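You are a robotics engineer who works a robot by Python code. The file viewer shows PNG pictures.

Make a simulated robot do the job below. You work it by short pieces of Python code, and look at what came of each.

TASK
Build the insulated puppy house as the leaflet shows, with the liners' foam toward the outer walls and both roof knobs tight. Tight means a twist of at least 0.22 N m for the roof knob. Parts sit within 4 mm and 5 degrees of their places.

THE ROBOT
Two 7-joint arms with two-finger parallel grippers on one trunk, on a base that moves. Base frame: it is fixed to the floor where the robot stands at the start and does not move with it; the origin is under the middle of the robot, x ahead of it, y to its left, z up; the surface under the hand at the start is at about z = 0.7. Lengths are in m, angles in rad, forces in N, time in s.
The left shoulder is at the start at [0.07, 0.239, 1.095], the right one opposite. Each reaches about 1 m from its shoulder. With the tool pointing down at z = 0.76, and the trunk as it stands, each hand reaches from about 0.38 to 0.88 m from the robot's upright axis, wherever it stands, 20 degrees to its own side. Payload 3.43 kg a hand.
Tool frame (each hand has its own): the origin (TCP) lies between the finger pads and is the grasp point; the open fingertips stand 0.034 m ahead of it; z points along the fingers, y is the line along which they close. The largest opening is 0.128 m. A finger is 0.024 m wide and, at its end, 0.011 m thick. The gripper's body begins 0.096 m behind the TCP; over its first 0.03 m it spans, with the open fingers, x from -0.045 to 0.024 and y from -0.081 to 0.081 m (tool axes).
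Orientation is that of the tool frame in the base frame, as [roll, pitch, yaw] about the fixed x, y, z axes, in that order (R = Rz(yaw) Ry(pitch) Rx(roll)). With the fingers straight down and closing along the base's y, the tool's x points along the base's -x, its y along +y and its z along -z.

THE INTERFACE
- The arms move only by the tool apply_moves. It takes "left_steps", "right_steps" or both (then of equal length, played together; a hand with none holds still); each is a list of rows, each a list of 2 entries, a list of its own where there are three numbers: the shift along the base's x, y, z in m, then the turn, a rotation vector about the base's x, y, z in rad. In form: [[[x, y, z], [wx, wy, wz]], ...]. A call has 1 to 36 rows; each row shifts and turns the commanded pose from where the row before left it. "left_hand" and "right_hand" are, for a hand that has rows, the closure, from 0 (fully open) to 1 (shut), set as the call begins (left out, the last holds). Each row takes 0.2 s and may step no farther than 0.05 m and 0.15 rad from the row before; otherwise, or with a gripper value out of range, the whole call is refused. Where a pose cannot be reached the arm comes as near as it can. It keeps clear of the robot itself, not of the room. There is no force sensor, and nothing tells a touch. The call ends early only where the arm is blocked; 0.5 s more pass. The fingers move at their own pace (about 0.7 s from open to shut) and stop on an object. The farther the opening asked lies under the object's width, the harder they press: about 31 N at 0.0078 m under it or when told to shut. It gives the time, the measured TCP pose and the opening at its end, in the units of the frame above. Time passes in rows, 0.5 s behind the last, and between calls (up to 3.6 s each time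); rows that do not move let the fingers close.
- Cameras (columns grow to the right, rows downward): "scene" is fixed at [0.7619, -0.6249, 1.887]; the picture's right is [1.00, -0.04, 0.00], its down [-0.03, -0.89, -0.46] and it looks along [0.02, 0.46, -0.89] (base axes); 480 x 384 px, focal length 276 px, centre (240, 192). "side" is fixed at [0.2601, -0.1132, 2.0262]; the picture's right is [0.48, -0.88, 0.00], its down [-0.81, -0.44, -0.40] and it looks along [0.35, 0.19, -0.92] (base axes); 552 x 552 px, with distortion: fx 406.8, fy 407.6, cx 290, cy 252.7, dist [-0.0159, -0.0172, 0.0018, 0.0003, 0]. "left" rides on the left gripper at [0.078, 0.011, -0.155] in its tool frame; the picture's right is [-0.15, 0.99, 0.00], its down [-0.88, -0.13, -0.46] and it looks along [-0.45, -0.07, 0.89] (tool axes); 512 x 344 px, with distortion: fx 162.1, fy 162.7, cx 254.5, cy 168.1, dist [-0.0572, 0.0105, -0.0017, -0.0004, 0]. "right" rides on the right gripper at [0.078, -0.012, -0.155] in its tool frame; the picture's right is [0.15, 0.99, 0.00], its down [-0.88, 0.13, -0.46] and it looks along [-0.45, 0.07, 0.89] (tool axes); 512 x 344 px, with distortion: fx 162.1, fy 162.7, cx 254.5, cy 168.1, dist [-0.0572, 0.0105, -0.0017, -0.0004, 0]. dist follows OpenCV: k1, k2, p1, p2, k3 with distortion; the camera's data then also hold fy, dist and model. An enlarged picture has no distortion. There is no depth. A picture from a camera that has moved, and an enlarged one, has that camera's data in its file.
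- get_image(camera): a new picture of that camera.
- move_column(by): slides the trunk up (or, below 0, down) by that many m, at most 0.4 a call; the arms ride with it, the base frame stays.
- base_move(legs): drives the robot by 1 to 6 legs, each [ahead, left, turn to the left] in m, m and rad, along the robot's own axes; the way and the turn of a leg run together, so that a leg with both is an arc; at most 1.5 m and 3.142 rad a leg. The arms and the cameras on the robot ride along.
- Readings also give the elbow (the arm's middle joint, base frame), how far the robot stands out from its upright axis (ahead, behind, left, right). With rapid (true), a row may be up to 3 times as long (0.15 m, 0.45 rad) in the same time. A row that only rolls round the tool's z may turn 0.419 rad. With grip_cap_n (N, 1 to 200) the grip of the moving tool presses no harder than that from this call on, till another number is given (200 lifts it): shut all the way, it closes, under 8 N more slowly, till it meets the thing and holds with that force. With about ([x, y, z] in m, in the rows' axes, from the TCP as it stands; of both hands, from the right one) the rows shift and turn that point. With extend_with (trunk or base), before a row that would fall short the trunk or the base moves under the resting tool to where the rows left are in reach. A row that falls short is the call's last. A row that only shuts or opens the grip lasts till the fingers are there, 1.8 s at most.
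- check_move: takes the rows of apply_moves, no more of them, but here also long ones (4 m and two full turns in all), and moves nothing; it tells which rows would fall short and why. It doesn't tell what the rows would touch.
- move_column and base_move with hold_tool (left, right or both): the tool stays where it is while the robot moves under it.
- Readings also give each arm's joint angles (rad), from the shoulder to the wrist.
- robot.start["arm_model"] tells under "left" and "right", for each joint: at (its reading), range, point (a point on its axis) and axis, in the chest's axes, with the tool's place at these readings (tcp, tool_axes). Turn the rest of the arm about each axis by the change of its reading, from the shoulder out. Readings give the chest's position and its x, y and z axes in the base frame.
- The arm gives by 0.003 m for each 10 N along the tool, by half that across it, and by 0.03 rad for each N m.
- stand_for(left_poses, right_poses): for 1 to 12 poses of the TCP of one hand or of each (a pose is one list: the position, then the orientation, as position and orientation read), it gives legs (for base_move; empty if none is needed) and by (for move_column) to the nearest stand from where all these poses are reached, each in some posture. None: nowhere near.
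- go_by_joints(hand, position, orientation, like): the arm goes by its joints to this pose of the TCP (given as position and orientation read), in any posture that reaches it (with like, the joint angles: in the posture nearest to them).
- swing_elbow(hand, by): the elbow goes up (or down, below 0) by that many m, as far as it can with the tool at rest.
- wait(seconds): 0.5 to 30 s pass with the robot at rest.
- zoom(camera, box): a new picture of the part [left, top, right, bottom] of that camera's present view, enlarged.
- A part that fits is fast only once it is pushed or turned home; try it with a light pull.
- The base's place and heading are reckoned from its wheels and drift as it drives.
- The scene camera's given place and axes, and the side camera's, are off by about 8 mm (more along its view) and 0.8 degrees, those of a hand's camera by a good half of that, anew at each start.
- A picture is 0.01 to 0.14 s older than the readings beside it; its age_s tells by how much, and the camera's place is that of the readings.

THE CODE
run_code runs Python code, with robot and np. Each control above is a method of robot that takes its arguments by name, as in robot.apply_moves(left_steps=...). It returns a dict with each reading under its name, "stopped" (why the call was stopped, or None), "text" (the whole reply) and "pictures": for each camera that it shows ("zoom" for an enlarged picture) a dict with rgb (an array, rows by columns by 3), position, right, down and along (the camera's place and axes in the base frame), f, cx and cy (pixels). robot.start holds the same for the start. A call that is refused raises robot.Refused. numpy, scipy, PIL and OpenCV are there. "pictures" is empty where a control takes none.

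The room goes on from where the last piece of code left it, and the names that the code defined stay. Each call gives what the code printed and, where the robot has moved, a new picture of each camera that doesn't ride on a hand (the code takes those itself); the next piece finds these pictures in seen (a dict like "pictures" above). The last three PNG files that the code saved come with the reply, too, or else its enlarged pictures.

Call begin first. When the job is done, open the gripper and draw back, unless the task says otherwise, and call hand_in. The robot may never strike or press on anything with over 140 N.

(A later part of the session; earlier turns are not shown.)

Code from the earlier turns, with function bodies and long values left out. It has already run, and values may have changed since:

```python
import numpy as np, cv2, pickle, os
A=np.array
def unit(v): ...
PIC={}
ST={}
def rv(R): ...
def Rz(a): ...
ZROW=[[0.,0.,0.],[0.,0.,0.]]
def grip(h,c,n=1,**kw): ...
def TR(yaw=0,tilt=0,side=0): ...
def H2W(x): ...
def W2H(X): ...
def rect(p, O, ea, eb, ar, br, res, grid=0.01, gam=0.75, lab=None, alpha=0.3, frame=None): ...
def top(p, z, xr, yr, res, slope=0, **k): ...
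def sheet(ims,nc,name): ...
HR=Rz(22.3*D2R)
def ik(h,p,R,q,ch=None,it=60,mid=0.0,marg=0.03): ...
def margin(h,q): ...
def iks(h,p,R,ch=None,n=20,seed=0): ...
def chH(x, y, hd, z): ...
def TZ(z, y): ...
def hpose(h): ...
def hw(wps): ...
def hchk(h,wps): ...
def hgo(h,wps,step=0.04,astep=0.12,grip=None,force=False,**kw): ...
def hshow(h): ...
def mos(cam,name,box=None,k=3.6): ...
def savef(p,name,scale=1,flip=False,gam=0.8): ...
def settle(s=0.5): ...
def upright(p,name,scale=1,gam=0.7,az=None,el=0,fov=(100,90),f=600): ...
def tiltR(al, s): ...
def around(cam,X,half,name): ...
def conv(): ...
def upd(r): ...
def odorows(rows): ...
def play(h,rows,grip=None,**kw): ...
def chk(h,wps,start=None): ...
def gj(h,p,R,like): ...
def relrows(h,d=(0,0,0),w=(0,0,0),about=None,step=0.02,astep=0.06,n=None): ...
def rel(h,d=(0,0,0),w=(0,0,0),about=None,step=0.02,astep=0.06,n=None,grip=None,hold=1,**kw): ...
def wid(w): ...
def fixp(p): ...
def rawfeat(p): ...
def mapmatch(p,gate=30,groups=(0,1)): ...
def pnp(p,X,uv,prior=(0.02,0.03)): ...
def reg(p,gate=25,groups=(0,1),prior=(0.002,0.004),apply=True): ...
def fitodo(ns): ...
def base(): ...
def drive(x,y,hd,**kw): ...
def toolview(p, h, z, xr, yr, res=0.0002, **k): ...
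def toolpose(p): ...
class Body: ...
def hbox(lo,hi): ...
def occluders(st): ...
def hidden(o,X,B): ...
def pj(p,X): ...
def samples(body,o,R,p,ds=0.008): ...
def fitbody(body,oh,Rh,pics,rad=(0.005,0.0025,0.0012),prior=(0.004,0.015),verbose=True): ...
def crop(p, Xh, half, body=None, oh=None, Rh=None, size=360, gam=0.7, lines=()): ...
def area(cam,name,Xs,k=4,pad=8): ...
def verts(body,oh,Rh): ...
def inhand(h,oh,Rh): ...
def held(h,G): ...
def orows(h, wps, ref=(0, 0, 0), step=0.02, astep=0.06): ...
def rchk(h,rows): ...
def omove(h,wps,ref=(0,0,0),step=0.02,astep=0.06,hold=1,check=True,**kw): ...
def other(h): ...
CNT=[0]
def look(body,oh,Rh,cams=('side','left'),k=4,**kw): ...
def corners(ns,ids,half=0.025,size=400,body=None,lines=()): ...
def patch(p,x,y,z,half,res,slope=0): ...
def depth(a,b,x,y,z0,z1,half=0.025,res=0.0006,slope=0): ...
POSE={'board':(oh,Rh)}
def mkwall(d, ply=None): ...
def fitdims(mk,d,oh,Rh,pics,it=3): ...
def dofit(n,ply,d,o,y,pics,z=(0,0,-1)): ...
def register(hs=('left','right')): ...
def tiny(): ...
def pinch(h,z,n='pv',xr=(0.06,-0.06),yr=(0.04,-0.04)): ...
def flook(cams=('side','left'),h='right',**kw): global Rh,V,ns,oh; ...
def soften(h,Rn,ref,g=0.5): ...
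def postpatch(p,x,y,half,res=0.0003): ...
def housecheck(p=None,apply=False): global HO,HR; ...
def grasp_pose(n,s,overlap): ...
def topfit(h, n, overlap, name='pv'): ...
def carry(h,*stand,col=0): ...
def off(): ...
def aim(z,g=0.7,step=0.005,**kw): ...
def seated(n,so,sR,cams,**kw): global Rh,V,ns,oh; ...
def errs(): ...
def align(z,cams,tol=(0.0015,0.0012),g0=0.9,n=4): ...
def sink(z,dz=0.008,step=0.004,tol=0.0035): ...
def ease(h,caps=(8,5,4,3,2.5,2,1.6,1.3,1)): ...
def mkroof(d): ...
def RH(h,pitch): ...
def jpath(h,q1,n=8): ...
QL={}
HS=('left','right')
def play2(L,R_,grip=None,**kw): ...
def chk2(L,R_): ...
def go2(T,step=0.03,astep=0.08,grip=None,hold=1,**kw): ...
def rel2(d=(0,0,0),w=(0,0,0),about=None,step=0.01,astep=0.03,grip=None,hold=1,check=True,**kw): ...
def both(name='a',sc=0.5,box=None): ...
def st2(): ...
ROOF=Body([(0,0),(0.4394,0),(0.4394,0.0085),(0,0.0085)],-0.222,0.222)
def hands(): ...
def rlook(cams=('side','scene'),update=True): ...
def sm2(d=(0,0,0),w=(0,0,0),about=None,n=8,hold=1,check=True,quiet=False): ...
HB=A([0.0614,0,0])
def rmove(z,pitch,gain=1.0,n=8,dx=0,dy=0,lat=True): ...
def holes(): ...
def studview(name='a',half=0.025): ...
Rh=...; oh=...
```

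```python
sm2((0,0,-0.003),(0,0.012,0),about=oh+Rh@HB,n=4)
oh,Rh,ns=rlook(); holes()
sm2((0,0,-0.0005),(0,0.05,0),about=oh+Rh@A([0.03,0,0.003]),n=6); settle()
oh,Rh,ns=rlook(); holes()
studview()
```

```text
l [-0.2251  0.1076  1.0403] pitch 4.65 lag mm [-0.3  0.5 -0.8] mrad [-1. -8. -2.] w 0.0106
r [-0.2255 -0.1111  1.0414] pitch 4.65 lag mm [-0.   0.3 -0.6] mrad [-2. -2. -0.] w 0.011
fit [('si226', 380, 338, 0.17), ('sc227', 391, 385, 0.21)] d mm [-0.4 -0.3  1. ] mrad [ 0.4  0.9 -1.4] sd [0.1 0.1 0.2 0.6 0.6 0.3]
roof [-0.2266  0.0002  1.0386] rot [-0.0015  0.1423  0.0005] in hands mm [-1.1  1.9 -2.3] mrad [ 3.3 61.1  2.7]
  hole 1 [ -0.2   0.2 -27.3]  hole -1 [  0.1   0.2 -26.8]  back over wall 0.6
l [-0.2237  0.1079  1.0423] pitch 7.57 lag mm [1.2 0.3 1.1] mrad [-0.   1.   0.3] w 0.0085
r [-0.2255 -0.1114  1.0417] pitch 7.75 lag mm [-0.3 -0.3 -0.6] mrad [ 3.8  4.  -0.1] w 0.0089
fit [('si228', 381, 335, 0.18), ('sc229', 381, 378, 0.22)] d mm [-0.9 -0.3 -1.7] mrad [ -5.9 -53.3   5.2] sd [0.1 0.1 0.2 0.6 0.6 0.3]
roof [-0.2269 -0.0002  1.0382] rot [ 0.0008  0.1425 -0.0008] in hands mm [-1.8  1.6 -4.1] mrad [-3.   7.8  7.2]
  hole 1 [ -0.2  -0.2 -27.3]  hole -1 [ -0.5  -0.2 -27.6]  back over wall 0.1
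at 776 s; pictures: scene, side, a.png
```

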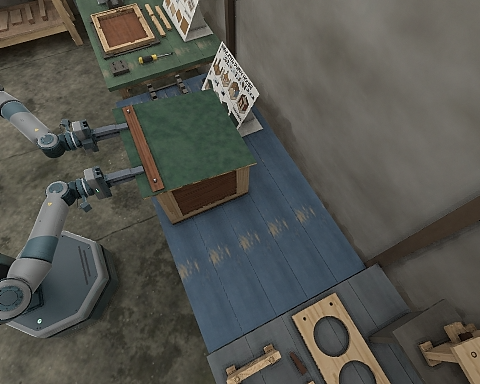

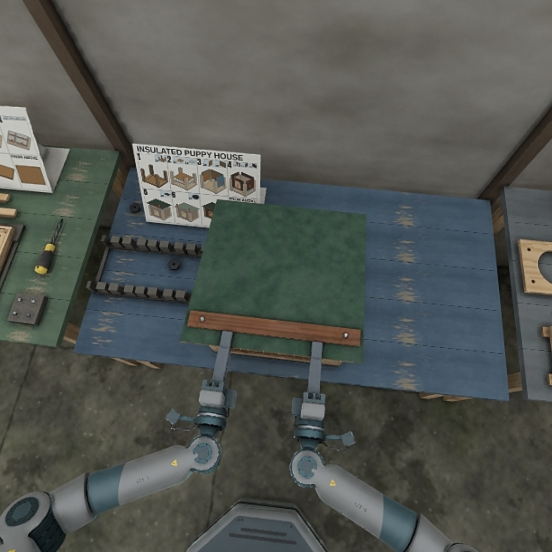

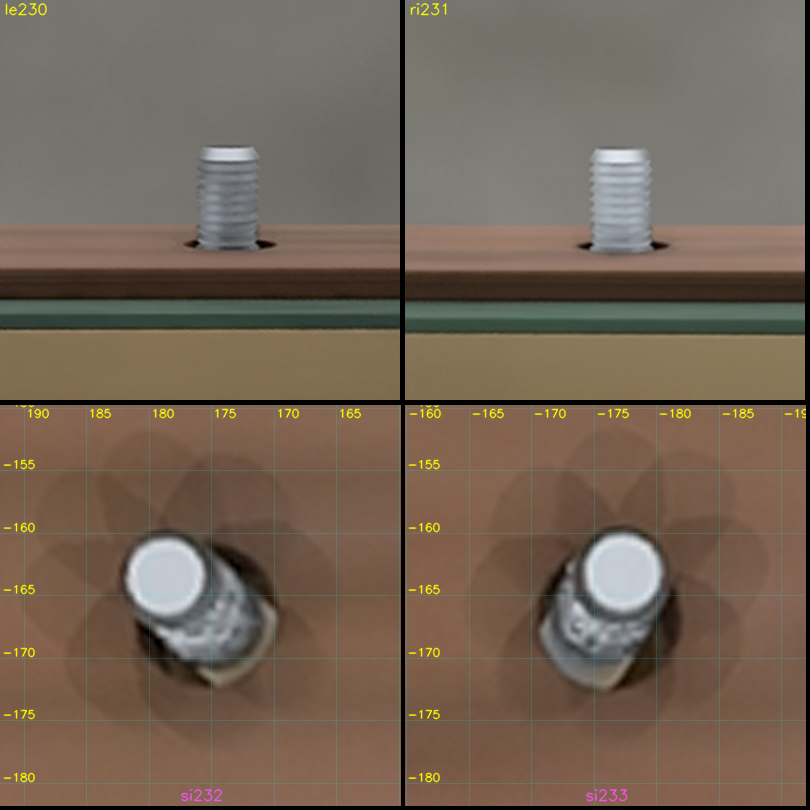

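```python
sm2((0.0002,0,-0.001),(0,0.012,0),about=oh+Rh@A([0.03,0,0.003]),n=3)
play2([ZROW]*3,[ZROW]*3,grip=wid(0.028)); settle(); st2()
sm2(-0.09*A([np.cos(0.14),0,-np.sin(0.14)]),n=8); settle()
oh,Rh,ns=look(ROOF,oh,Rh,('side','scene'),rad=(0.004,0.0025,0.0012)); print(oh.round(4),rv(Rh).round(4)); holes()
POSE['roof']=(oh,Rh)
studview(); hn=both('b',0.6)
```

```text
l [-0.2246  0.1064  1.0426] pitch 8.03 lag mm [-1.1 -1.5  0.9] mrad [ 2. -6.  1.] w 0.0084
r [-0.2249 -0.1118  1.0423] pitch 7.98 lag mm [ 0.4 -0.3  1.2] mrad [ 1. -8.  1.] w 0.0086
  l [-0.2238  0.1089  1.0417] pitch 8.55 w 0.0276  r [-0.2243 -0.1112  1.0413] pitch 8.49 w 0.0275 t 779.3
l [-0.3132  0.108   1.054 ] pitch 8.55 lag mm [-0.2 -1.  -0.3] mrad [0. 0. 0.] w 0.0276
r [-0.312  -0.1125  1.0547] pitch 8.49 lag mm [ 1.5 -1.3  0.8] mrad [0. 0. 0.] w 0.0275
fit [('si234', 405, 350, 0.17), ('sc235', 402, 395, 0.21)] d mm [ 0.3 -0.  -1.3] mrad [-0.2 -2.9  1.3] sd [0.1 0.1 0.2 0.6 0.6 0.3]
[-0.2266 -0.0002  1.0369] [0.0005 0.1396 0.0005]
  hole 1 [ -0.1  -0.2 -28.5]  hole -1 [  0.1  -0.2 -28.7]  back over wall 0.0
at 782 s; pictures: scene, side, a.png, b.png
```

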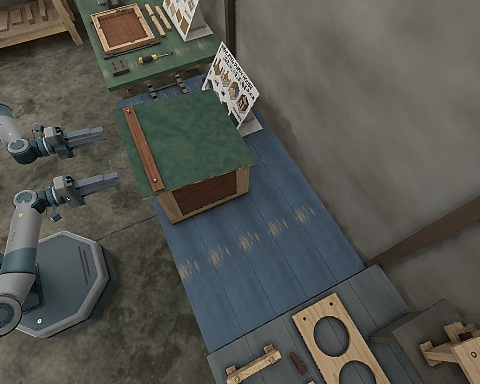

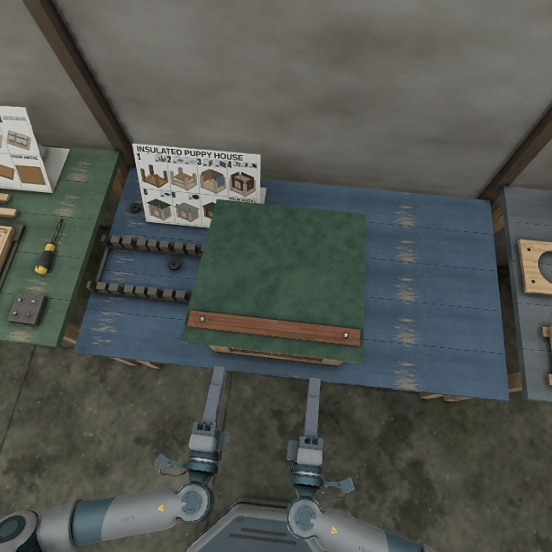

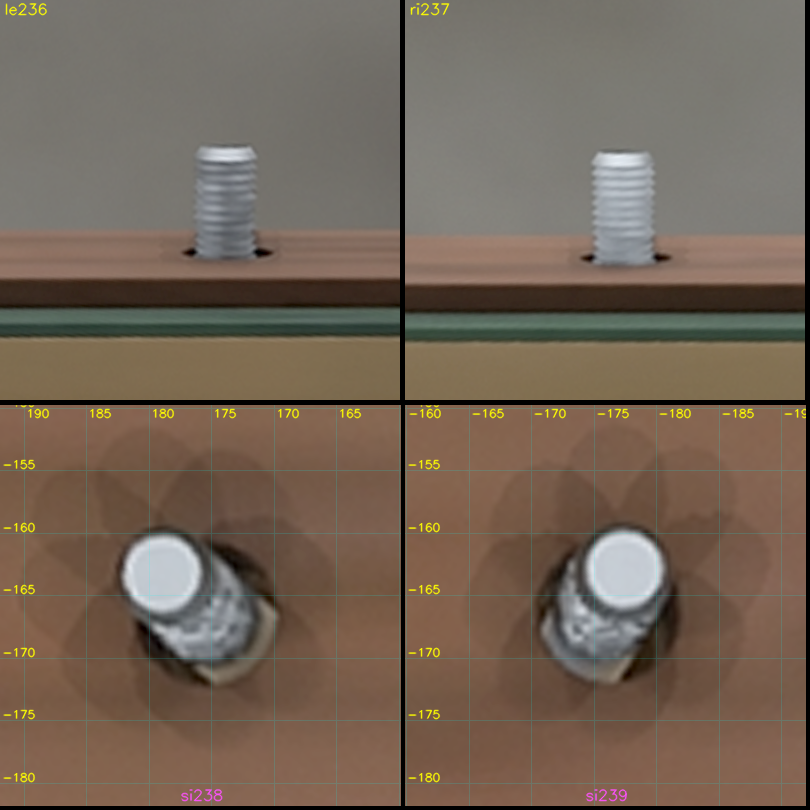

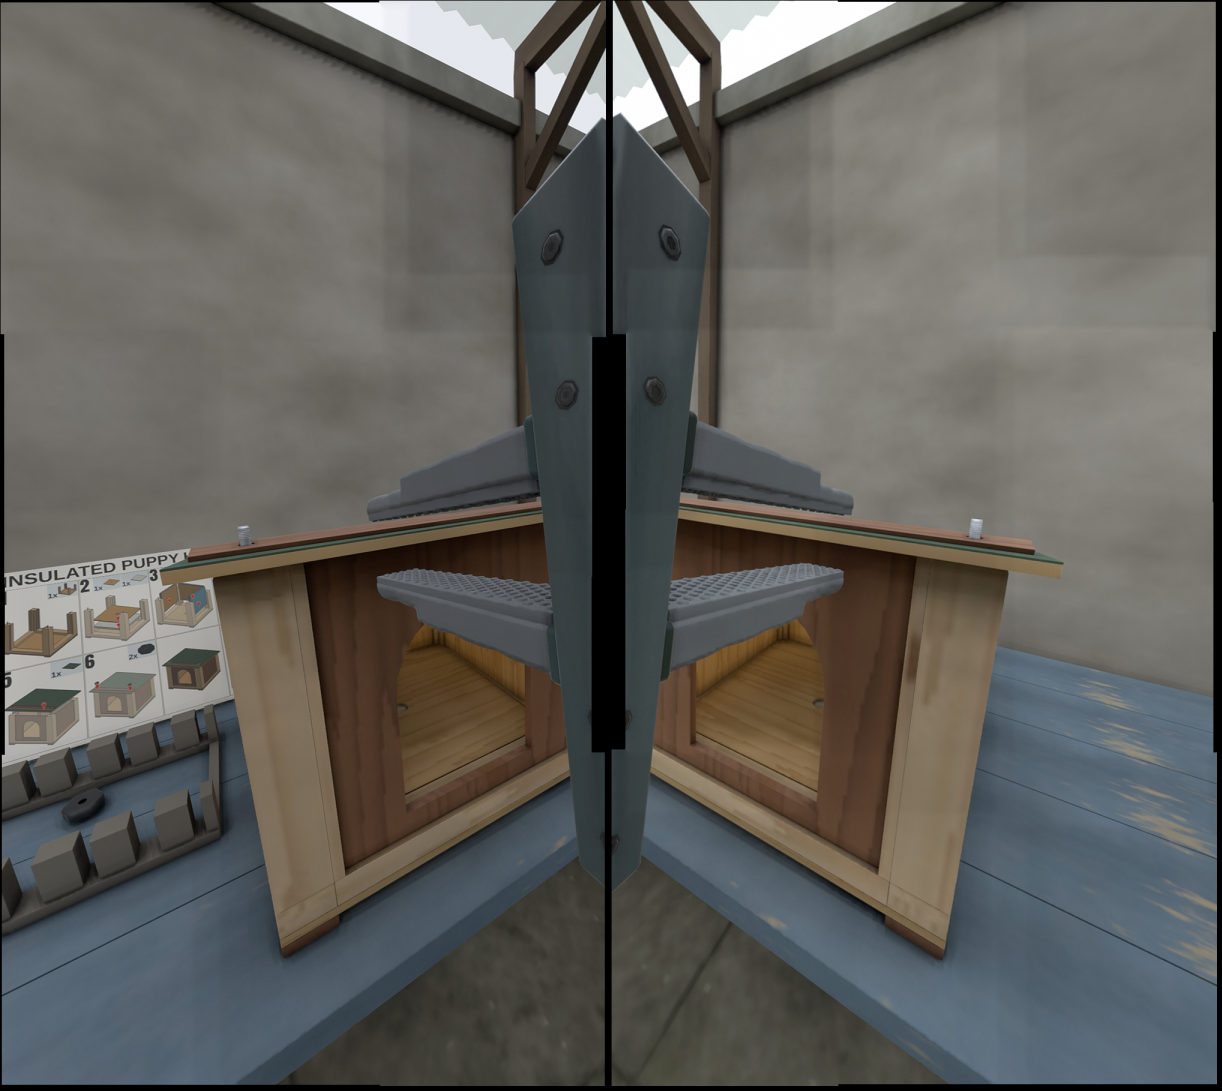

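```python
K1=A([0.088,0.396,0.712]); K2=A([0.2875,0.591,0.712])
ims=[]
for cam in('side','scene','left'):
    for i,K in enumerate((K1,K2)):
        if cam=='left' and i==1: continue
        n='k%s%d'%(cam,i); area(cam,n,[K+A(v)*0.04 for v in[(1,1,0),(1,-1,0),(-1,1,0),(-1,-1,0)]],k=6)
        ims.append(crop(n,K,0.04,size=400,gam=0.5))
ims.append(top('kside0',0.714,(0.088-0.04,0.088+0.04),(0.396-0.04,0.396+0.04),0.0002,gam=0.5))
sheet(ims,3,'a')
L=[(0.246,0.117,0.70),(0.246,0.537,0.70),(0.395,0.117,0.967),(0.395,0.537,0.967)]
area('left','lf',L,k=6)
u=unit(A([0.149,0,0.266])); sheet([rect('lf',[0.246,0,0.701],[0,1,0],u,(0.545,0.11),(0.31,0),0.0003,alpha=0)],1,'b')
```

```text
at 782 s; pictures: a.png, b.png
```

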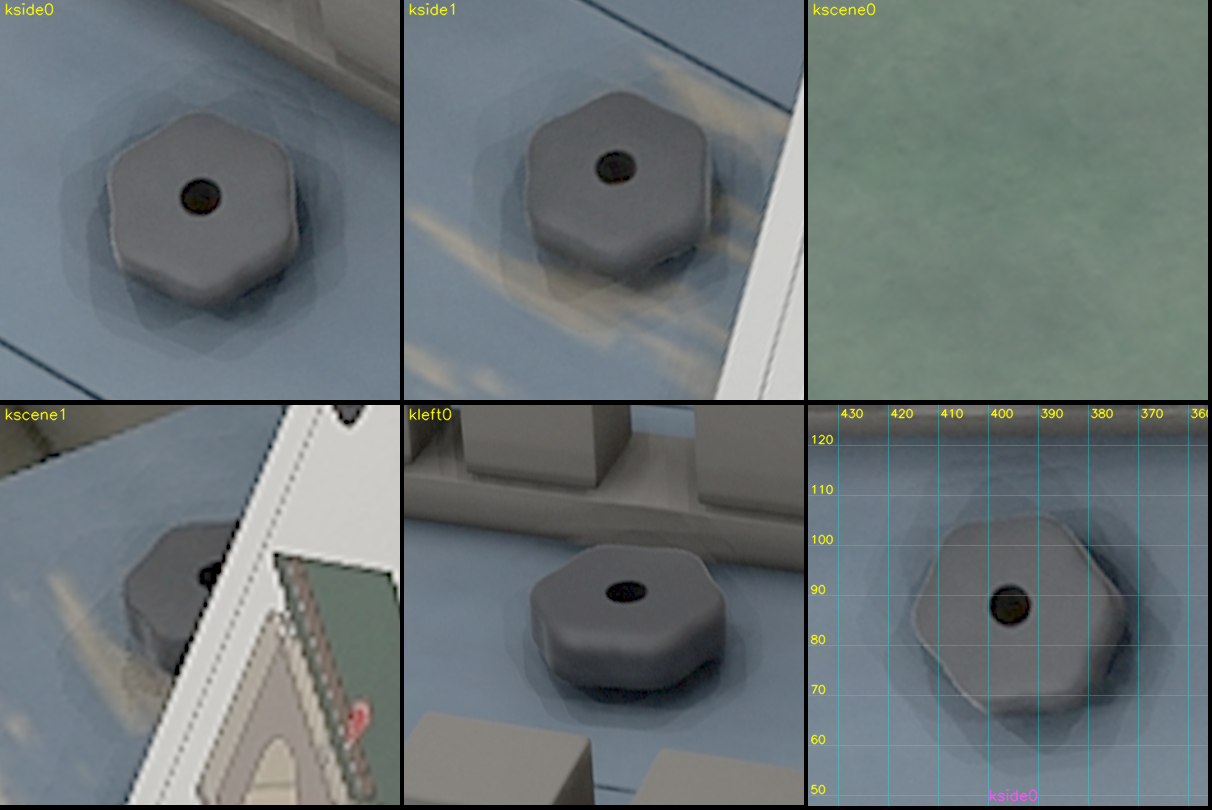

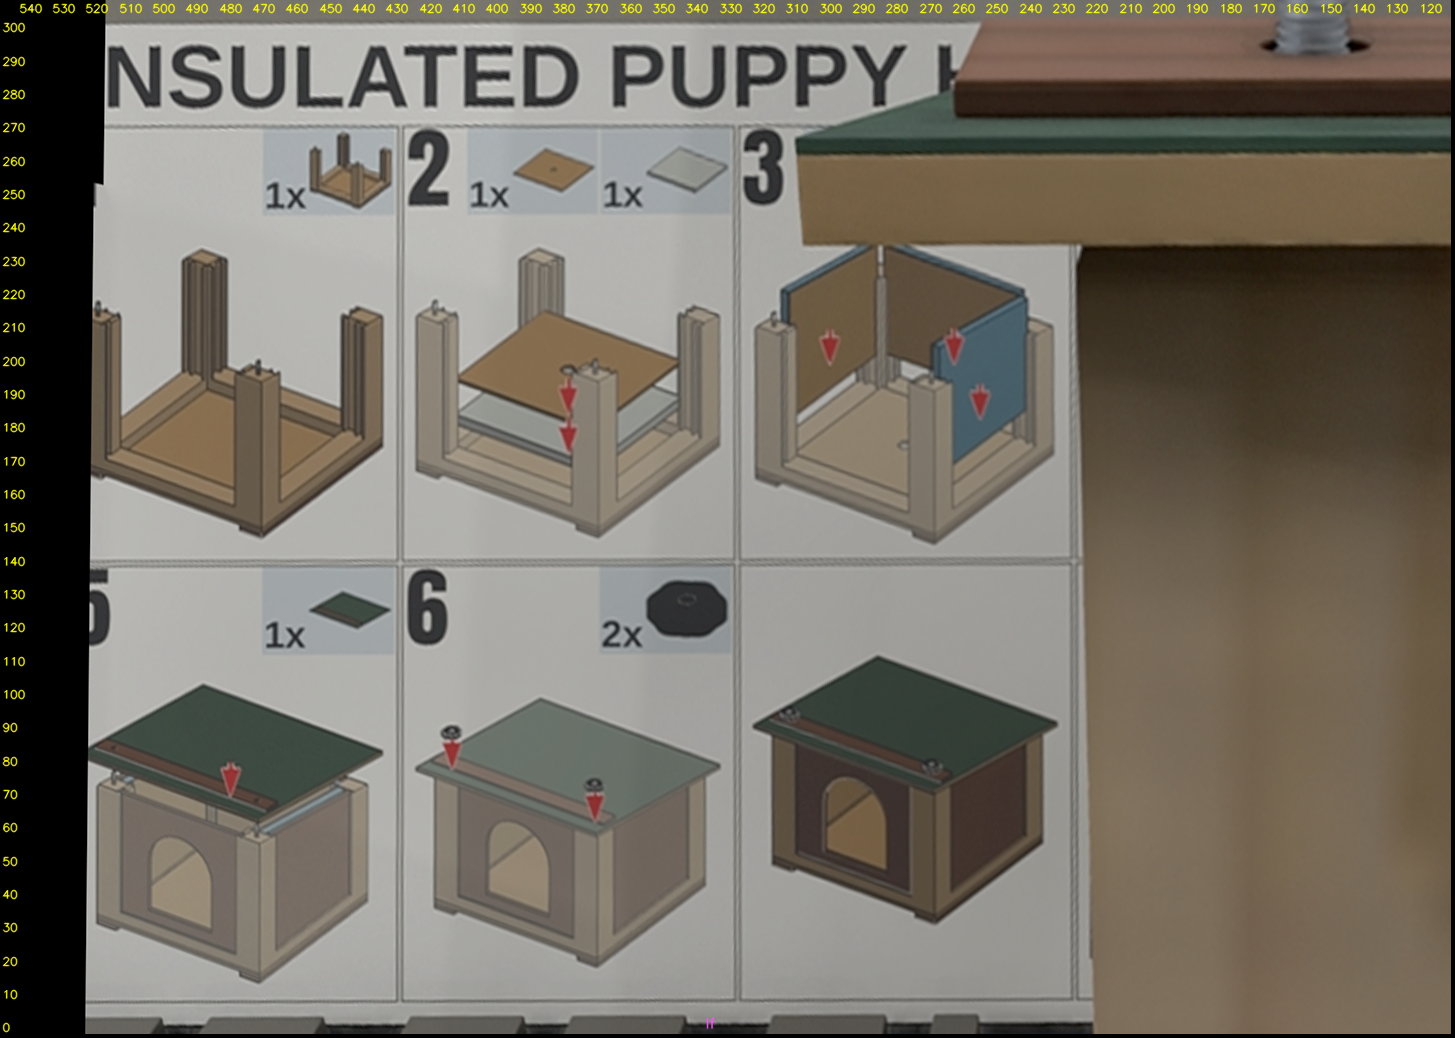

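```python
go2({h:([-0.42,s*0.22,1.12],RH(h,0)) for h,s in(('left',1),('right',-1))},step=0.04)
for h in HS: hshow(h)
QD=A([2.09,0.74,-2.04,1.88,1.9,-1.38,0.67])
q,e,P=ik('left',H2W([-0.44,0.27,1.16]),HR@TR(0,0),QD,mid=0.2); print(q.round(2),e); QL['down']=q; jpath('left',q)
for nm,st,p,R in [('k1',(-0.55,0.15,-10,1.33),(0.088,0.396,0.737),TR(-24,0)),('k2',(-0.48,0.22,-30,1.3),(0.2875,0.591,0.737),TR(-84,0)),('k2',(-0.48,0.22,-30,1.3),(0.2875,0.591,0.737),TR(-24,0)),('sL',(-0.72,0.0,0,1.43),(-0.1658,0.1759,1.08),TR(0,0)),('sL',(-0.66,0.08,-8,1.43),(-0.1658,0.1759,1.08),TR(0,0))]:
    print(nm,st)
    for q,P in iks('left',H2W(p),HR@R,chH(*st),n=24)[:4]: print('   ',q.round(2),margin('left',q).min().round(2),W2H(P[3]).round(2))
```

```text
left H [-0.4184  0.2198  1.1208] z [ 1.     -0.0046  0.0008] y [-0.0008  0.003   1.    ] w 0.0276 q [ 0.49  0.89 -1.37  2.28 -0.95 -1.34  0.09] elb [-0.751  0.541  1.172]
right H [-0.4199 -0.2193  1.1184] z [ 1.     -0.0041 -0.0042] y [-0.0042 -0.004  -1.    ] w 0.0275 q [ 0.47  0.83 -1.37  2.29 -0.96 -1.4   0.02] elb [-0.736 -0.549  1.156]
[ 1.75  0.92 -1.92  2.06  1.57 -1.34  1.12] 7.436075800114831e-12
  tcp [-0.42  0.22  1.12] z [ 1.   -0.01  0.  ] wr [-0.66  0.22  1.12] elb [-0.75  0.54  1.18]
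  tcp [-0.39  0.22  1.1 ] z [ 0.98  0.   -0.2 ] wr [-0.62  0.22  1.14] elb [-0.71  0.54  1.2 ]
  tcp [-0.37  0.23  1.07] z [ 0.92  0.02 -0.4 ] wr [-0.59  0.23  1.17] elb [-0.68  0.54  1.23]
  tcp [-0.36  0.24  1.06] z [ 0.82  0.05 -0.57] wr [-0.55  0.23  1.19] elb [-0.66  0.54  1.27]
  tcp [-0.36  0.25  1.06] z [ 0.69  0.08 -0.72] wr [-0.52  0.24  1.23] elb [-0.63  0.54  1.3 ]
  tcp [-0.37  0.27  1.07] z [ 0.53  0.1  -0.84] wr [-0.5   0.24  1.26] elb [-0.62  0.55  1.35]
  tcp [-0.39  0.27  1.09] z [ 0.36  0.1  -0.93] wr [-0.47  0.25  1.3 ] elb [-0.61  0.55  1.39]
  tcp [-0.41  0.28  1.12] z [ 0.17  0.07 -0.98] wr [-0.45  0.26  1.35] elb [-0.61  0.55  1.43]
  tcp [-0.44  0.27  1.16] z [ 0.  0. -1.] wr [-0.44  0.27  1.4 ] elb [-0.61  0.55  1.47]
k1 (-0.55, 0.15, -10, 1.33)
    [ 1.01  0.77 -1.66  1.36  1.24 -1.03  0.46] 0.9 [-0.12  0.6   1.15]
    [ 0.58  0.66 -0.86  1.36  0.87 -1.41  0.24] 0.6 [-0.19  0.58  1.05]
    [ 0.37  0.33 -0.17  1.36  0.37 -1.69 -0.15] 0.32 [-0.24  0.47  0.96]
    [ 0.97  0.77 -1.58  1.36 -1.94  1.07 -2.7 ] 0.31 [-0.12  0.6   1.14]
k2 (-0.48, 0.22, -30, 1.3)
    [ 0.55  1.12 -0.95  1.02  1.41 -1.09 -1.14] 0.92 [-0.    0.65  1.13]
    [ 0.95  1.17 -1.67  1.02 -1.4   0.88  2.  ] 0.89 [0.03 0.64 1.18]
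    [ 0.34  1.   -0.41  1.02 -2.03  1.29  1.93] 0.72 [-0.03  0.64  1.08]
    [1.09 0.31 1.92 1.02 1.88 1.19 0.73] 0.65 [0.08 0.36 1.11]
k2 (-0.48, 0.22, -30, 1.3)
    [ 0.82  1.17 -1.44  1.02  1.63 -0.94 -0.09] 0.98 [0.02 0.65 1.17]
    [1.05 0.3  1.85 1.02 1.95 1.23 1.79] 0.7 [0.08 0.36 1.1 ]
    [ 1.04  0.3   1.82  1.02 -1.17 -1.25 -1.34] 0.7 [0.07 0.36 1.09]
    [ 0.29  0.91 -0.2   1.02  0.95 -1.38 -0.22] 0.63 [-0.04  0.63  1.06]
sL (-0.72, 0.0, 0, 1.43)
    [ 1.36  0.68 -1.61  1.91 -1.78  1.47 -1.9 ] 0.54 [-0.3   0.48  1.36]
    [ 1.33  0.68 -1.56  1.91  1.35 -1.5   1.24] 0.51 [-0.31  0.48  1.35]
sL (-0.66, 0.08, -8, 1.43)
    [ 1.34  0.71 -1.64  2.15 -1.83  1.49 -1.54] 0.36 [-0.19  0.51  1.35]
    [ 1.32  0.71 -1.6   2.15  1.31 -1.51  1.59] 0.36 [-0.19  0.51  1.34]
at 784 s; pictures: scene, side
```

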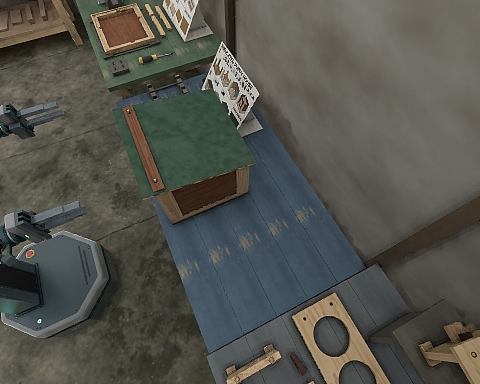

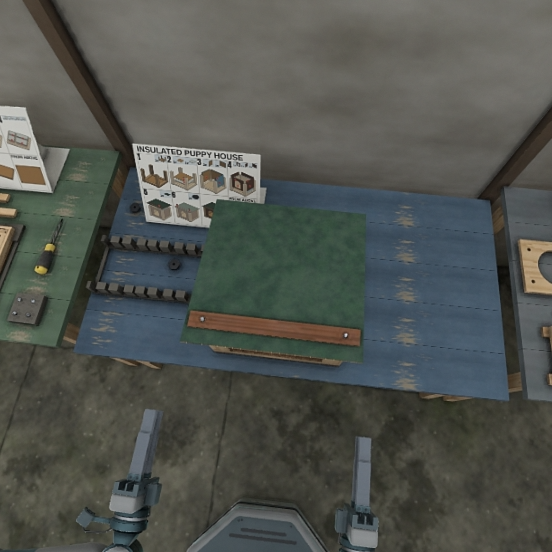

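```python
gj('left',[-0.44,0.27,1.16],TR(0,0),QL['down'])
wp=[((-0.47,-0.50,1.15),Rz(-0.5)@RH('right',0)),((-0.62,-0.70,1.17),Rz(-1.0)@RH('right',0))]
print(hchk('right',wp)); hgo('right',wp); hshow('right')
hgo('left',[((-0.44,0.30,1.25),TR(-14,0))],grip=wid(0.056))
print(ST['stands out'])
```

```text
left H [-0.4398  0.2699  1.1598] z [ 0.002   0.0026 -1.    ] y [-0.0018  1.      0.0026] w 0.0276 q [ 1.72  0.93 -1.87  2.08  1.56 -1.38  1.13] elb [-0.613  0.554  1.461]
every row is in reach
right H [-0.6203 -0.7005  1.1726] z [ 0.5386 -0.8426 -0.0032] y [-0.0009  0.0032 -1.    ] w 0.0275 q [ 0.12  1.64 -1.23  2.3  -0.5  -1.92  0.87] elb [-0.874 -0.68   1.435]
[0.58, 0.299, 0.656, 0.744]
at 794 s; pictures: scene, side
```

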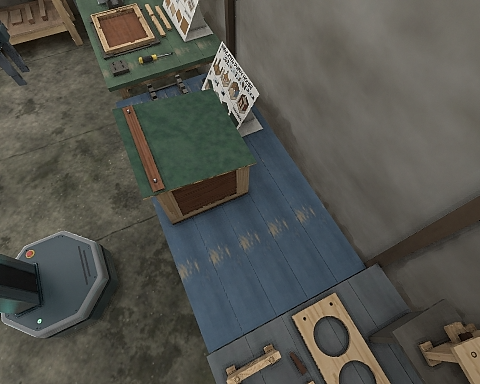

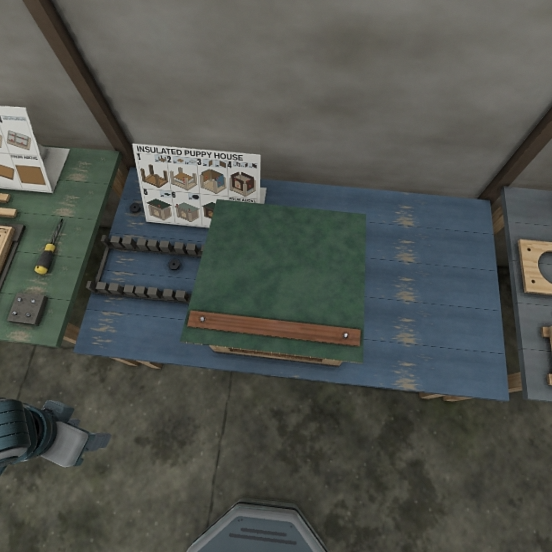

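```python
drive(-0.55,0.15,-10); upd(robot.move_column(by=-0.10)); settle()
ok=register(('left',))
for h in HS: hshow(h)
hgo('left',[((0.088,0.41,1.10),TR(-24,0)),((0.088,0.396,0.84),TR(-24,0))]); settle()
ok=register(('left',)); hshow('left'); savef(ok[0],'a',0.6,True)
area('left','kl',[K1+A(v)*0.04 for v in[(1,1,0),(1,-1,0),(-1,1,0),(-1,-1,0)]],k=6); p=PIC['kl']; p0=PIC[ok[0]]
sheet([top(p,0.714,(0.088-0.03,0.088+0.03),(0.396-0.03,0.396+0.03),0.00012,gam=0.5),crop(p,K1,0.03,size=500,gam=0.5)],2,'b')
```

```text
base [-0.56   0.147 -9.616] None
reg le242 n 384 inl [(0, 278, 349), (1, 0, 35)] d mm [0.6 4.5 0.1] mrad [-0.8  0.6  4.2] sd [0.5 0.3 0.1 0.4 0.7 0.4]
reg le242 n 330 inl [(0, 280, 329), (1, 0, 1)] d mm [-0.  0.  0.] mrad [-0. -0. -0.] sd [0.5 0.3 0.1 0.3 0.7 0.4]
odo [ 0.0002 -0.0019 -0.0045] res [[ 0.  -0.  -0.1  0.6 -0.2  0. ]]
base [-0.558  0.149 -9.378]
left H [0.0101 0.37   1.1515] z [-0.0045 -0.0052 -1.    ] y [ 0.4071  0.9134 -0.0066] w 0.0557 q [ 1.84  1.   -1.76  2.05  1.72 -1.53  0.78] elb [-0.144  0.673  1.398]
right H [-0.3439 -0.5814  1.074 ] z [ 0.382  -0.9242 -0.0022] y [ 0.001   0.0028 -1.    ] w 0.0275 q [ 0.12  1.64 -1.23  2.3  -0.51 -1.92  0.87] elb [-0.588 -0.522  1.332]
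reg le243 n 47 inl [(0, 1, 1), (1, 2, 46)] d mm [ 3.9 -0.4 -3.1] mrad [ 4.3 -2.2  1. ] sd [13.  12.2 13.5 23.5 36.  21. ]
Traceback (most recent call last):
  File "code129", line 5, in <module>
    ok=register(('left',)); hshow('left'); savef(ok[0],'a',0.6,True)
ValueError: need at least one array to concatenate
at 804 s; pictures: scene, side, 3088_zoom.png, 3089_zoom.png, 3090_zoom.png
```

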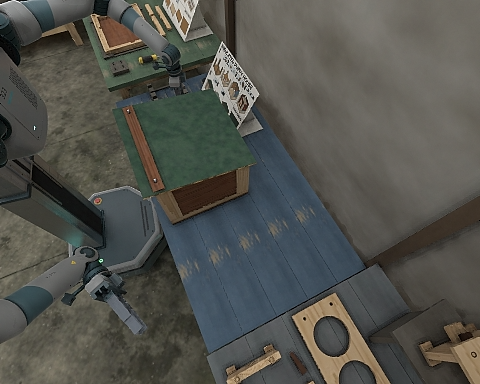

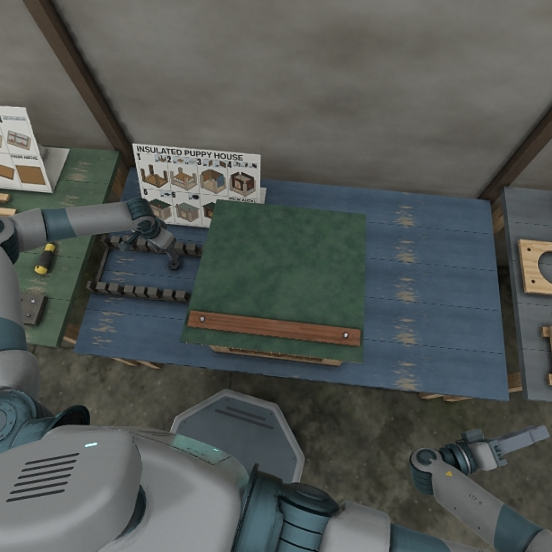

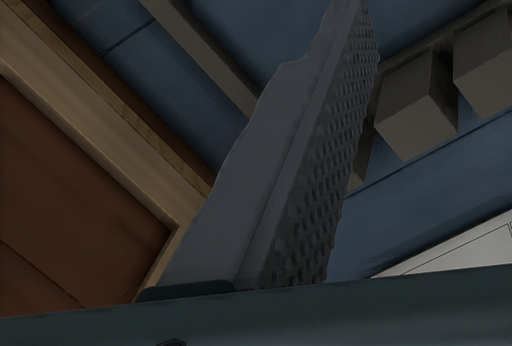

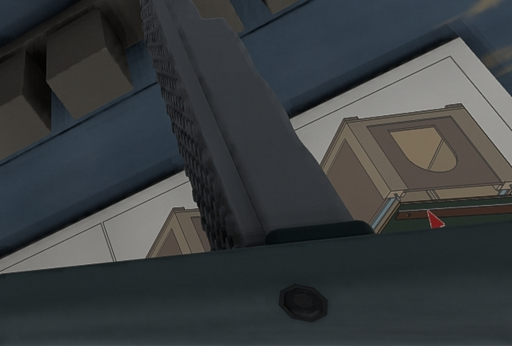

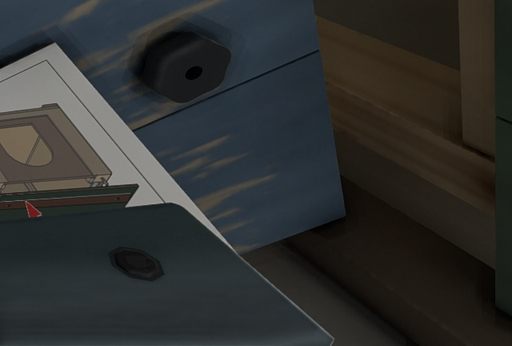

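```python
hshow('left'); print(base())
def near(cam,X,half=0.04,k=6):
    CNT[0]+=1; n='%s%d'%(cam[:2],CNT[0]); area(cam,n,[A(X)+A([a,b,c])*half for a in(1,-1) for b in(1,-1) for c in(0.6,-0.6)],k=k); return n
n1=near('left',K1); n2=near('left',K2); n3=near('right',K1) if False else None
sheet([top(n1,0.714,(0.088-0.03,0.088+0.03),(0.396-0.03,0.396+0.03),0.00012,gam=0.5),crop(n1,K1,0.03,size=500,gam=0.5),top(n2,0.714,(0.2875-0.03,0.2875+0.03),(0.591-0.03,0.591+0.03),0.00012,gam=0.5),crop(n2,K2,0.03,size=500,gam=0.5),top('kside0',0.714,(0.088-0.03,0.088+0.03),(0.396-0.03,0.396+0.03),0.00012,gam=0.5),top('kside1',0.714,(0.2875-0.03,0.2875+0.03),(0.591-0.03,0.591+0.03),0.00012,gam=0.5)],2,'b')
```

```text
left H [0.0897 0.3943 0.8392] z [-0.0024 -0.0029 -1.    ] y [ 0.4053  0.9142 -0.0036] w 0.0557 q [ 1.34  0.83 -1.92  1.56  1.39 -1.05  0.56] elb [-0.106  0.616  1.246]
[-0.558   0.1491 -9.3782]
at 804 s; pictures: b.png
```

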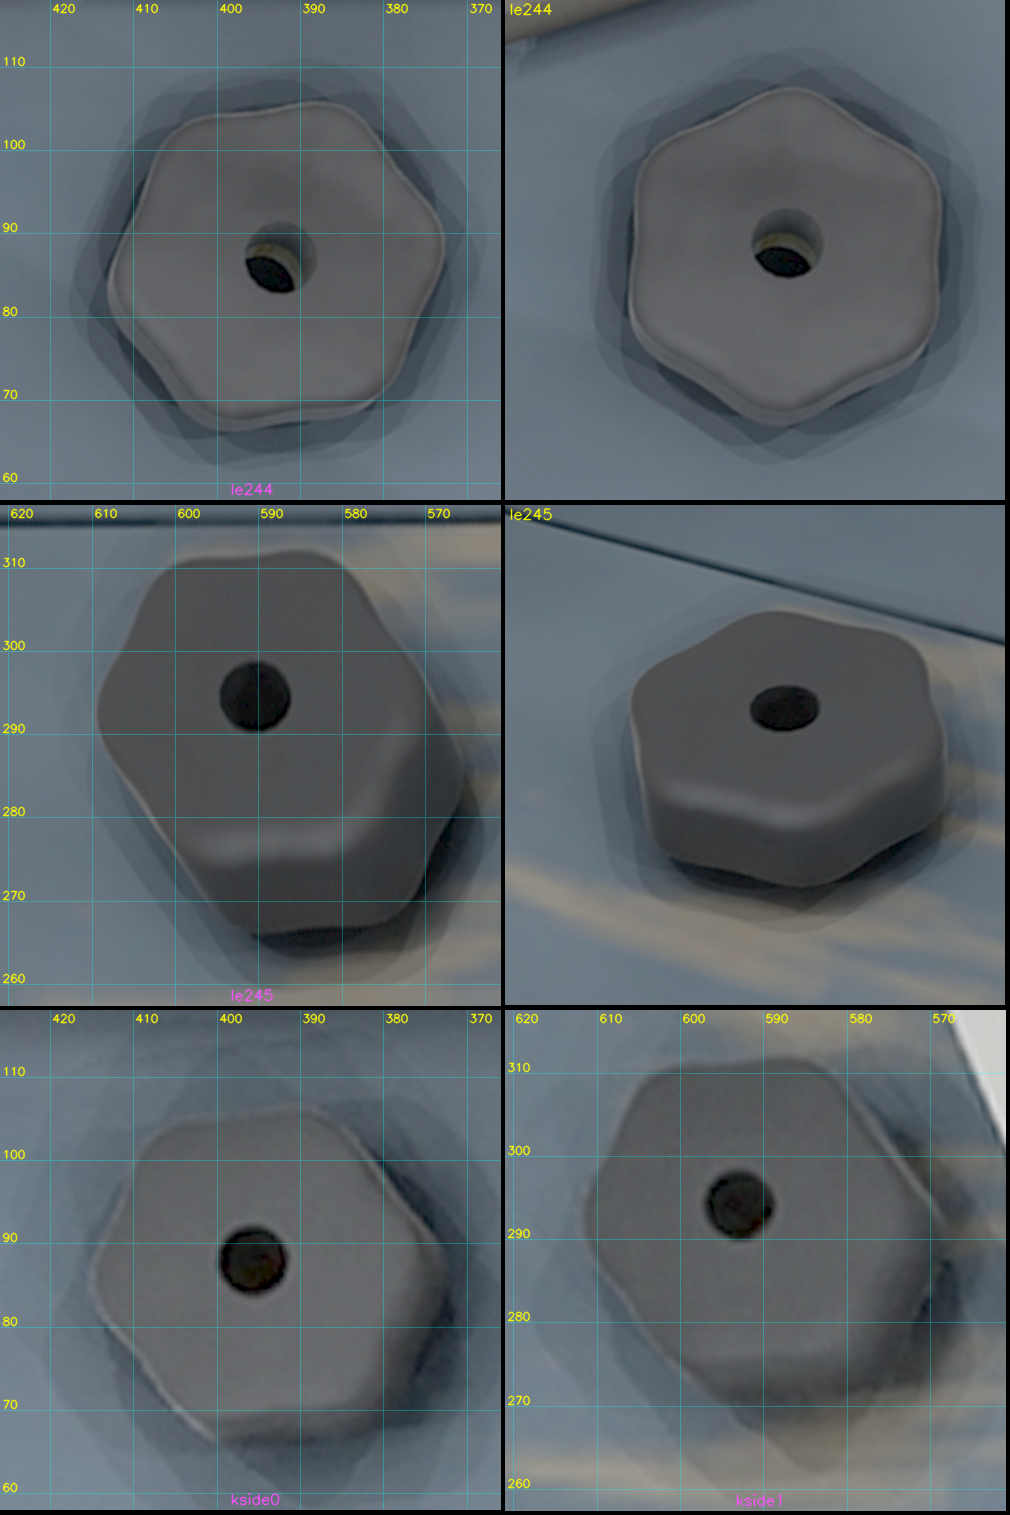

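```python
def tview(h,z,half=0.03,res=0.00012,grid=0.005,gam=0.5,n=None):
    if n is None:
        tp,tR=hpose(h); n=near(h,tp+tR[:,2]*z,half=half*1.3)
    p=PIC[n]; fr=toolpose(p)
    return rect(p,[0,0,z],[0,1,0],[1,0,0],(half,-half),(-half,half),res,grid=grid,gam=gam,frame=fr,alpha=0.2),n
hgo('left',[((0.0875,0.394,0.762),TR(-24,0))],step=0.03,grip=wid(0.048)); settle(); hshow('left')
zt=hpose('left')[0][2]-0.7145
im,n=tview('left',zt,0.04,0.00011)
sheet([im,crop(n,K1,0.045,size=700,gam=0.5)],2,'a'); print(zt)
```

```text
left H [0.0857 0.3934 0.7612] z [-0.0009  0.0054 -1.    ] y [0.4071 0.9134 0.0046] w 0.0477 q [ 1.22  0.75 -1.94  1.41  1.36 -0.94  0.53] elb [-0.098  0.592  1.207]
0.046699999999999964
at 806 s; pictures: scene, side, a.png
```

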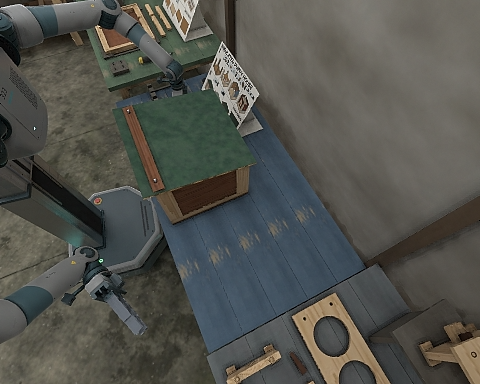

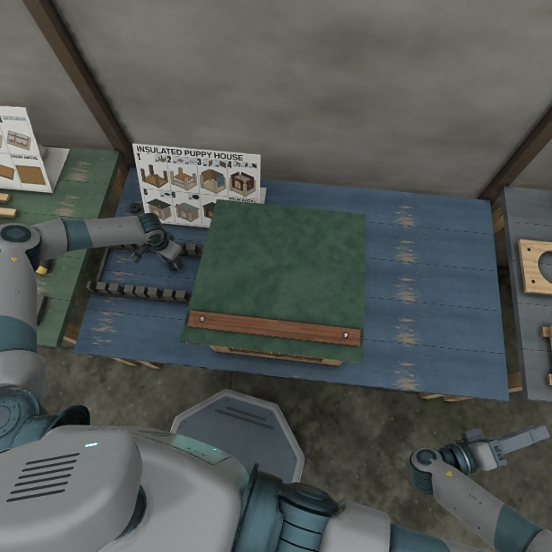

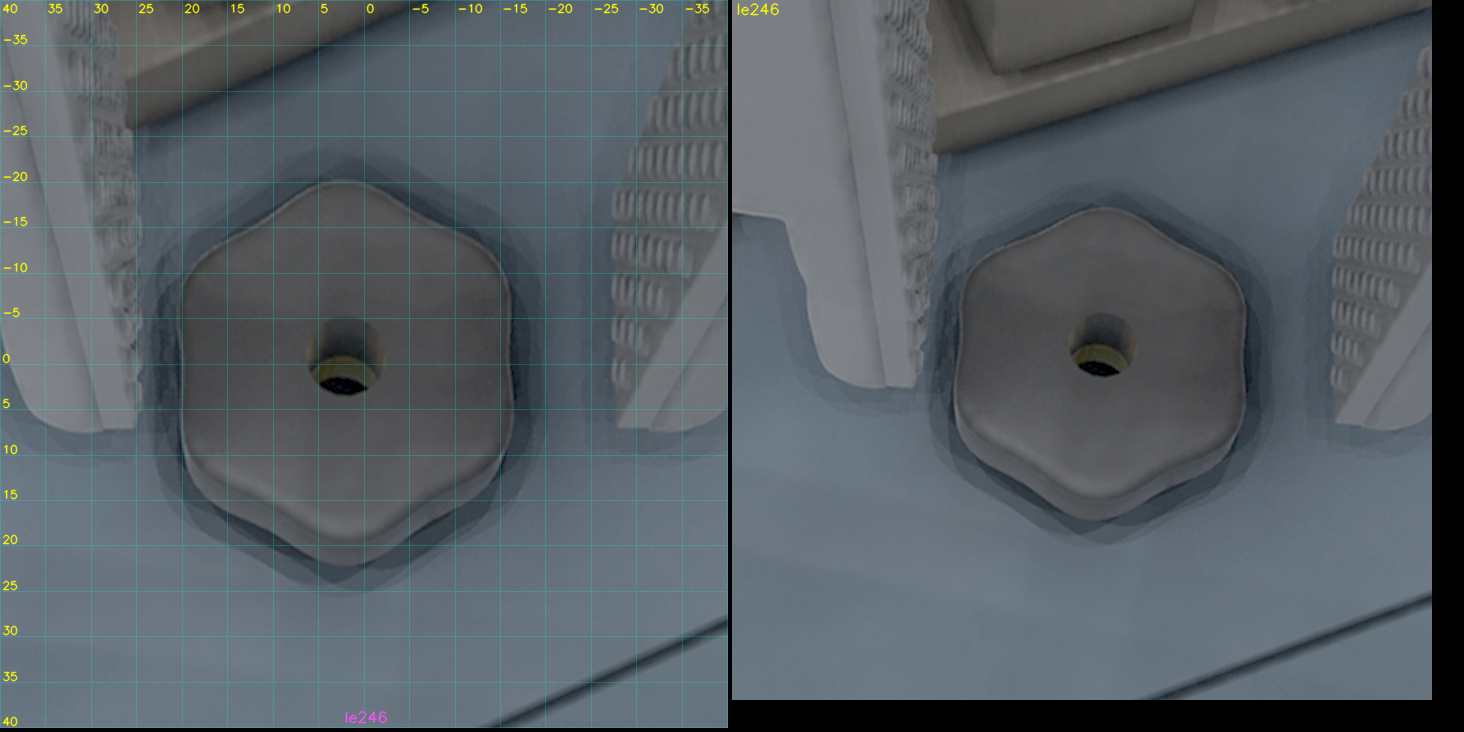

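```python
p,R=hpose('left')
rel('left',R[:,1]*0.0027+A([0,0,0.7388-p[2]]),w=0.6*rv(TR(-24,0)@R.T),step=0.008); settle(); hshow('left')
zt=hpose('left')[0][2]-0.7166
im,n=tview('left',zt,0.04,0.00011)
sheet([im,crop(n,K1,0.045,size=700,gam=0.5)],2,'a'); print(zt)
```

```text
left H [0.0875 0.3968 0.7396] z [ 0.0051  0.0017 -1.    ] y [0.4053 0.9142 0.0036] w 0.0477 q [ 1.18  0.73 -1.93  1.36  1.35 -0.91  0.51] elb [-0.104  0.586  1.193]
0.02300000000000002
at 807 s; pictures: scene, side, a.png
```

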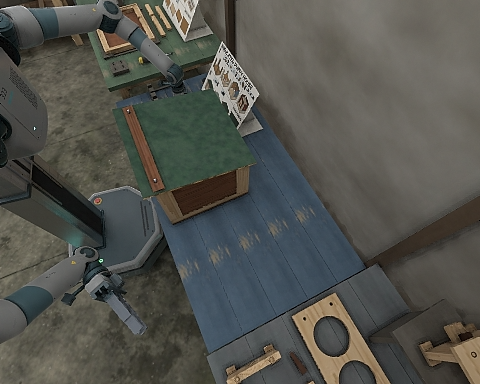

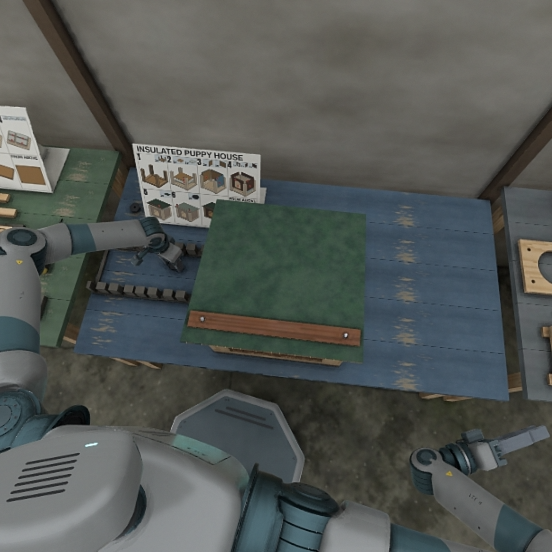

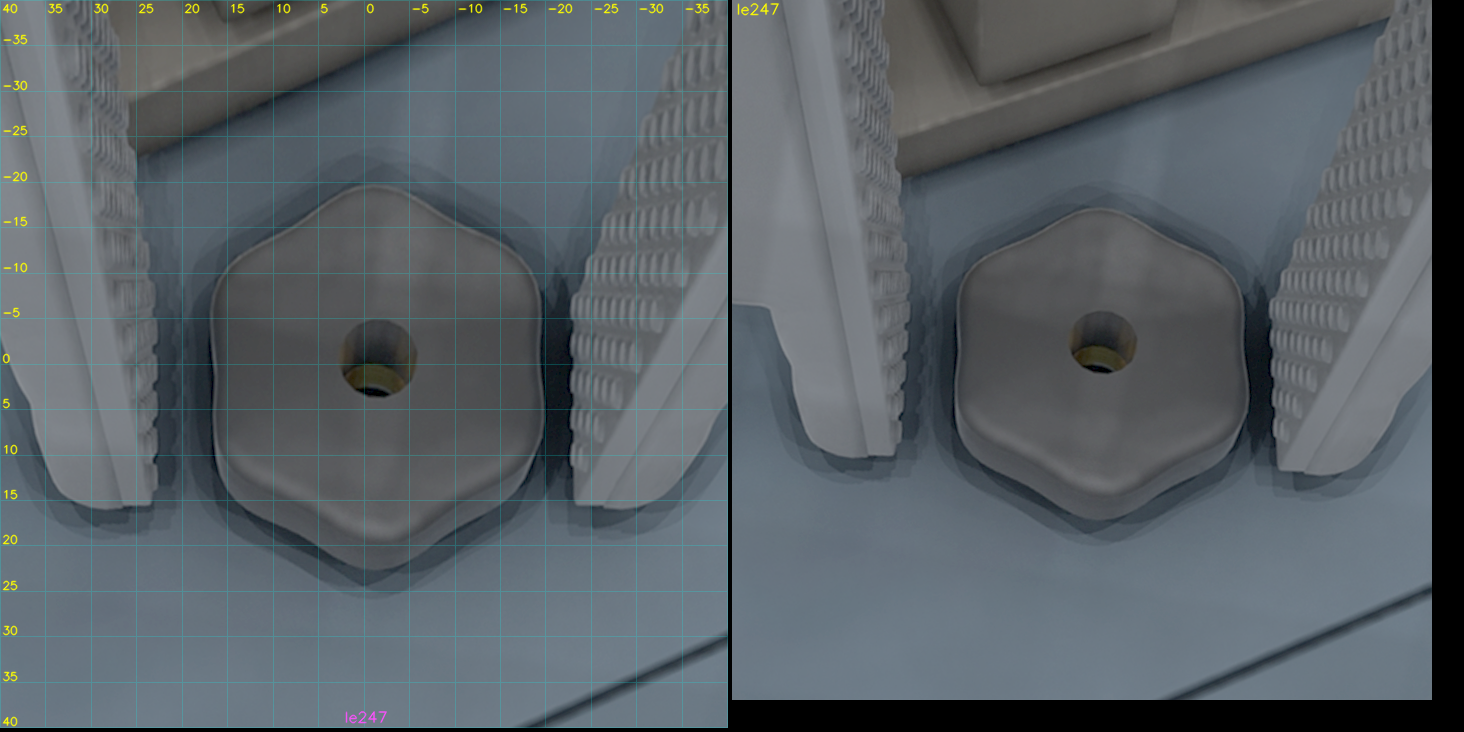

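```python
grip('left',1.0,n=6,grip_cap_n=15); settle(); hshow('left')
ZK=hpose('left')[0][2]-0.7006; print('tcp over knob bottom',ZK)
im0,n=tview('left',ZK-0.016,0.03,0.00011)
rel('left',(0,0,0.05),step=0.015); hshow('left')
hgo('left',[((0.06,0.41,1.0),TR(-24,0)),((0.0,0.42,1.12),TR(-14,0))]); settle(); hshow('left')
im,n=tview('left',ZK-0.016,0.03,0.00011)
sheet([im0,im],2,'a')
```

```text
left H [0.0873 0.396  0.7405] z [ 0.0006  0.0015 -1.    ] y [0.4053 0.9142 0.0016] w 0.0385 q [ 1.18  0.73 -1.93  1.36  1.36 -0.91  0.5 ] elb [-0.102  0.586  1.191]
tcp over knob bottom 0.03990000000000005
left H [0.0874 0.3959 0.7902] z [ 0.0006  0.0015 -1.    ] y [0.4053 0.9142 0.0016] w 0.0385 q [ 1.26  0.78 -1.94  1.48  1.37 -0.98  0.55] elb [-0.104  0.603  1.22 ]
left H [-0.0012  0.4206  1.1194] z [-0.0001 -0.0006 -1.    ] y [ 0.2456  0.9694 -0.0006] w 0.0385 q [ 1.73  1.12 -1.73  2.09  1.62 -1.52  0.88] elb [-0.179  0.711  1.37 ]
at 814 s; pictures: scene, side, a.png
```

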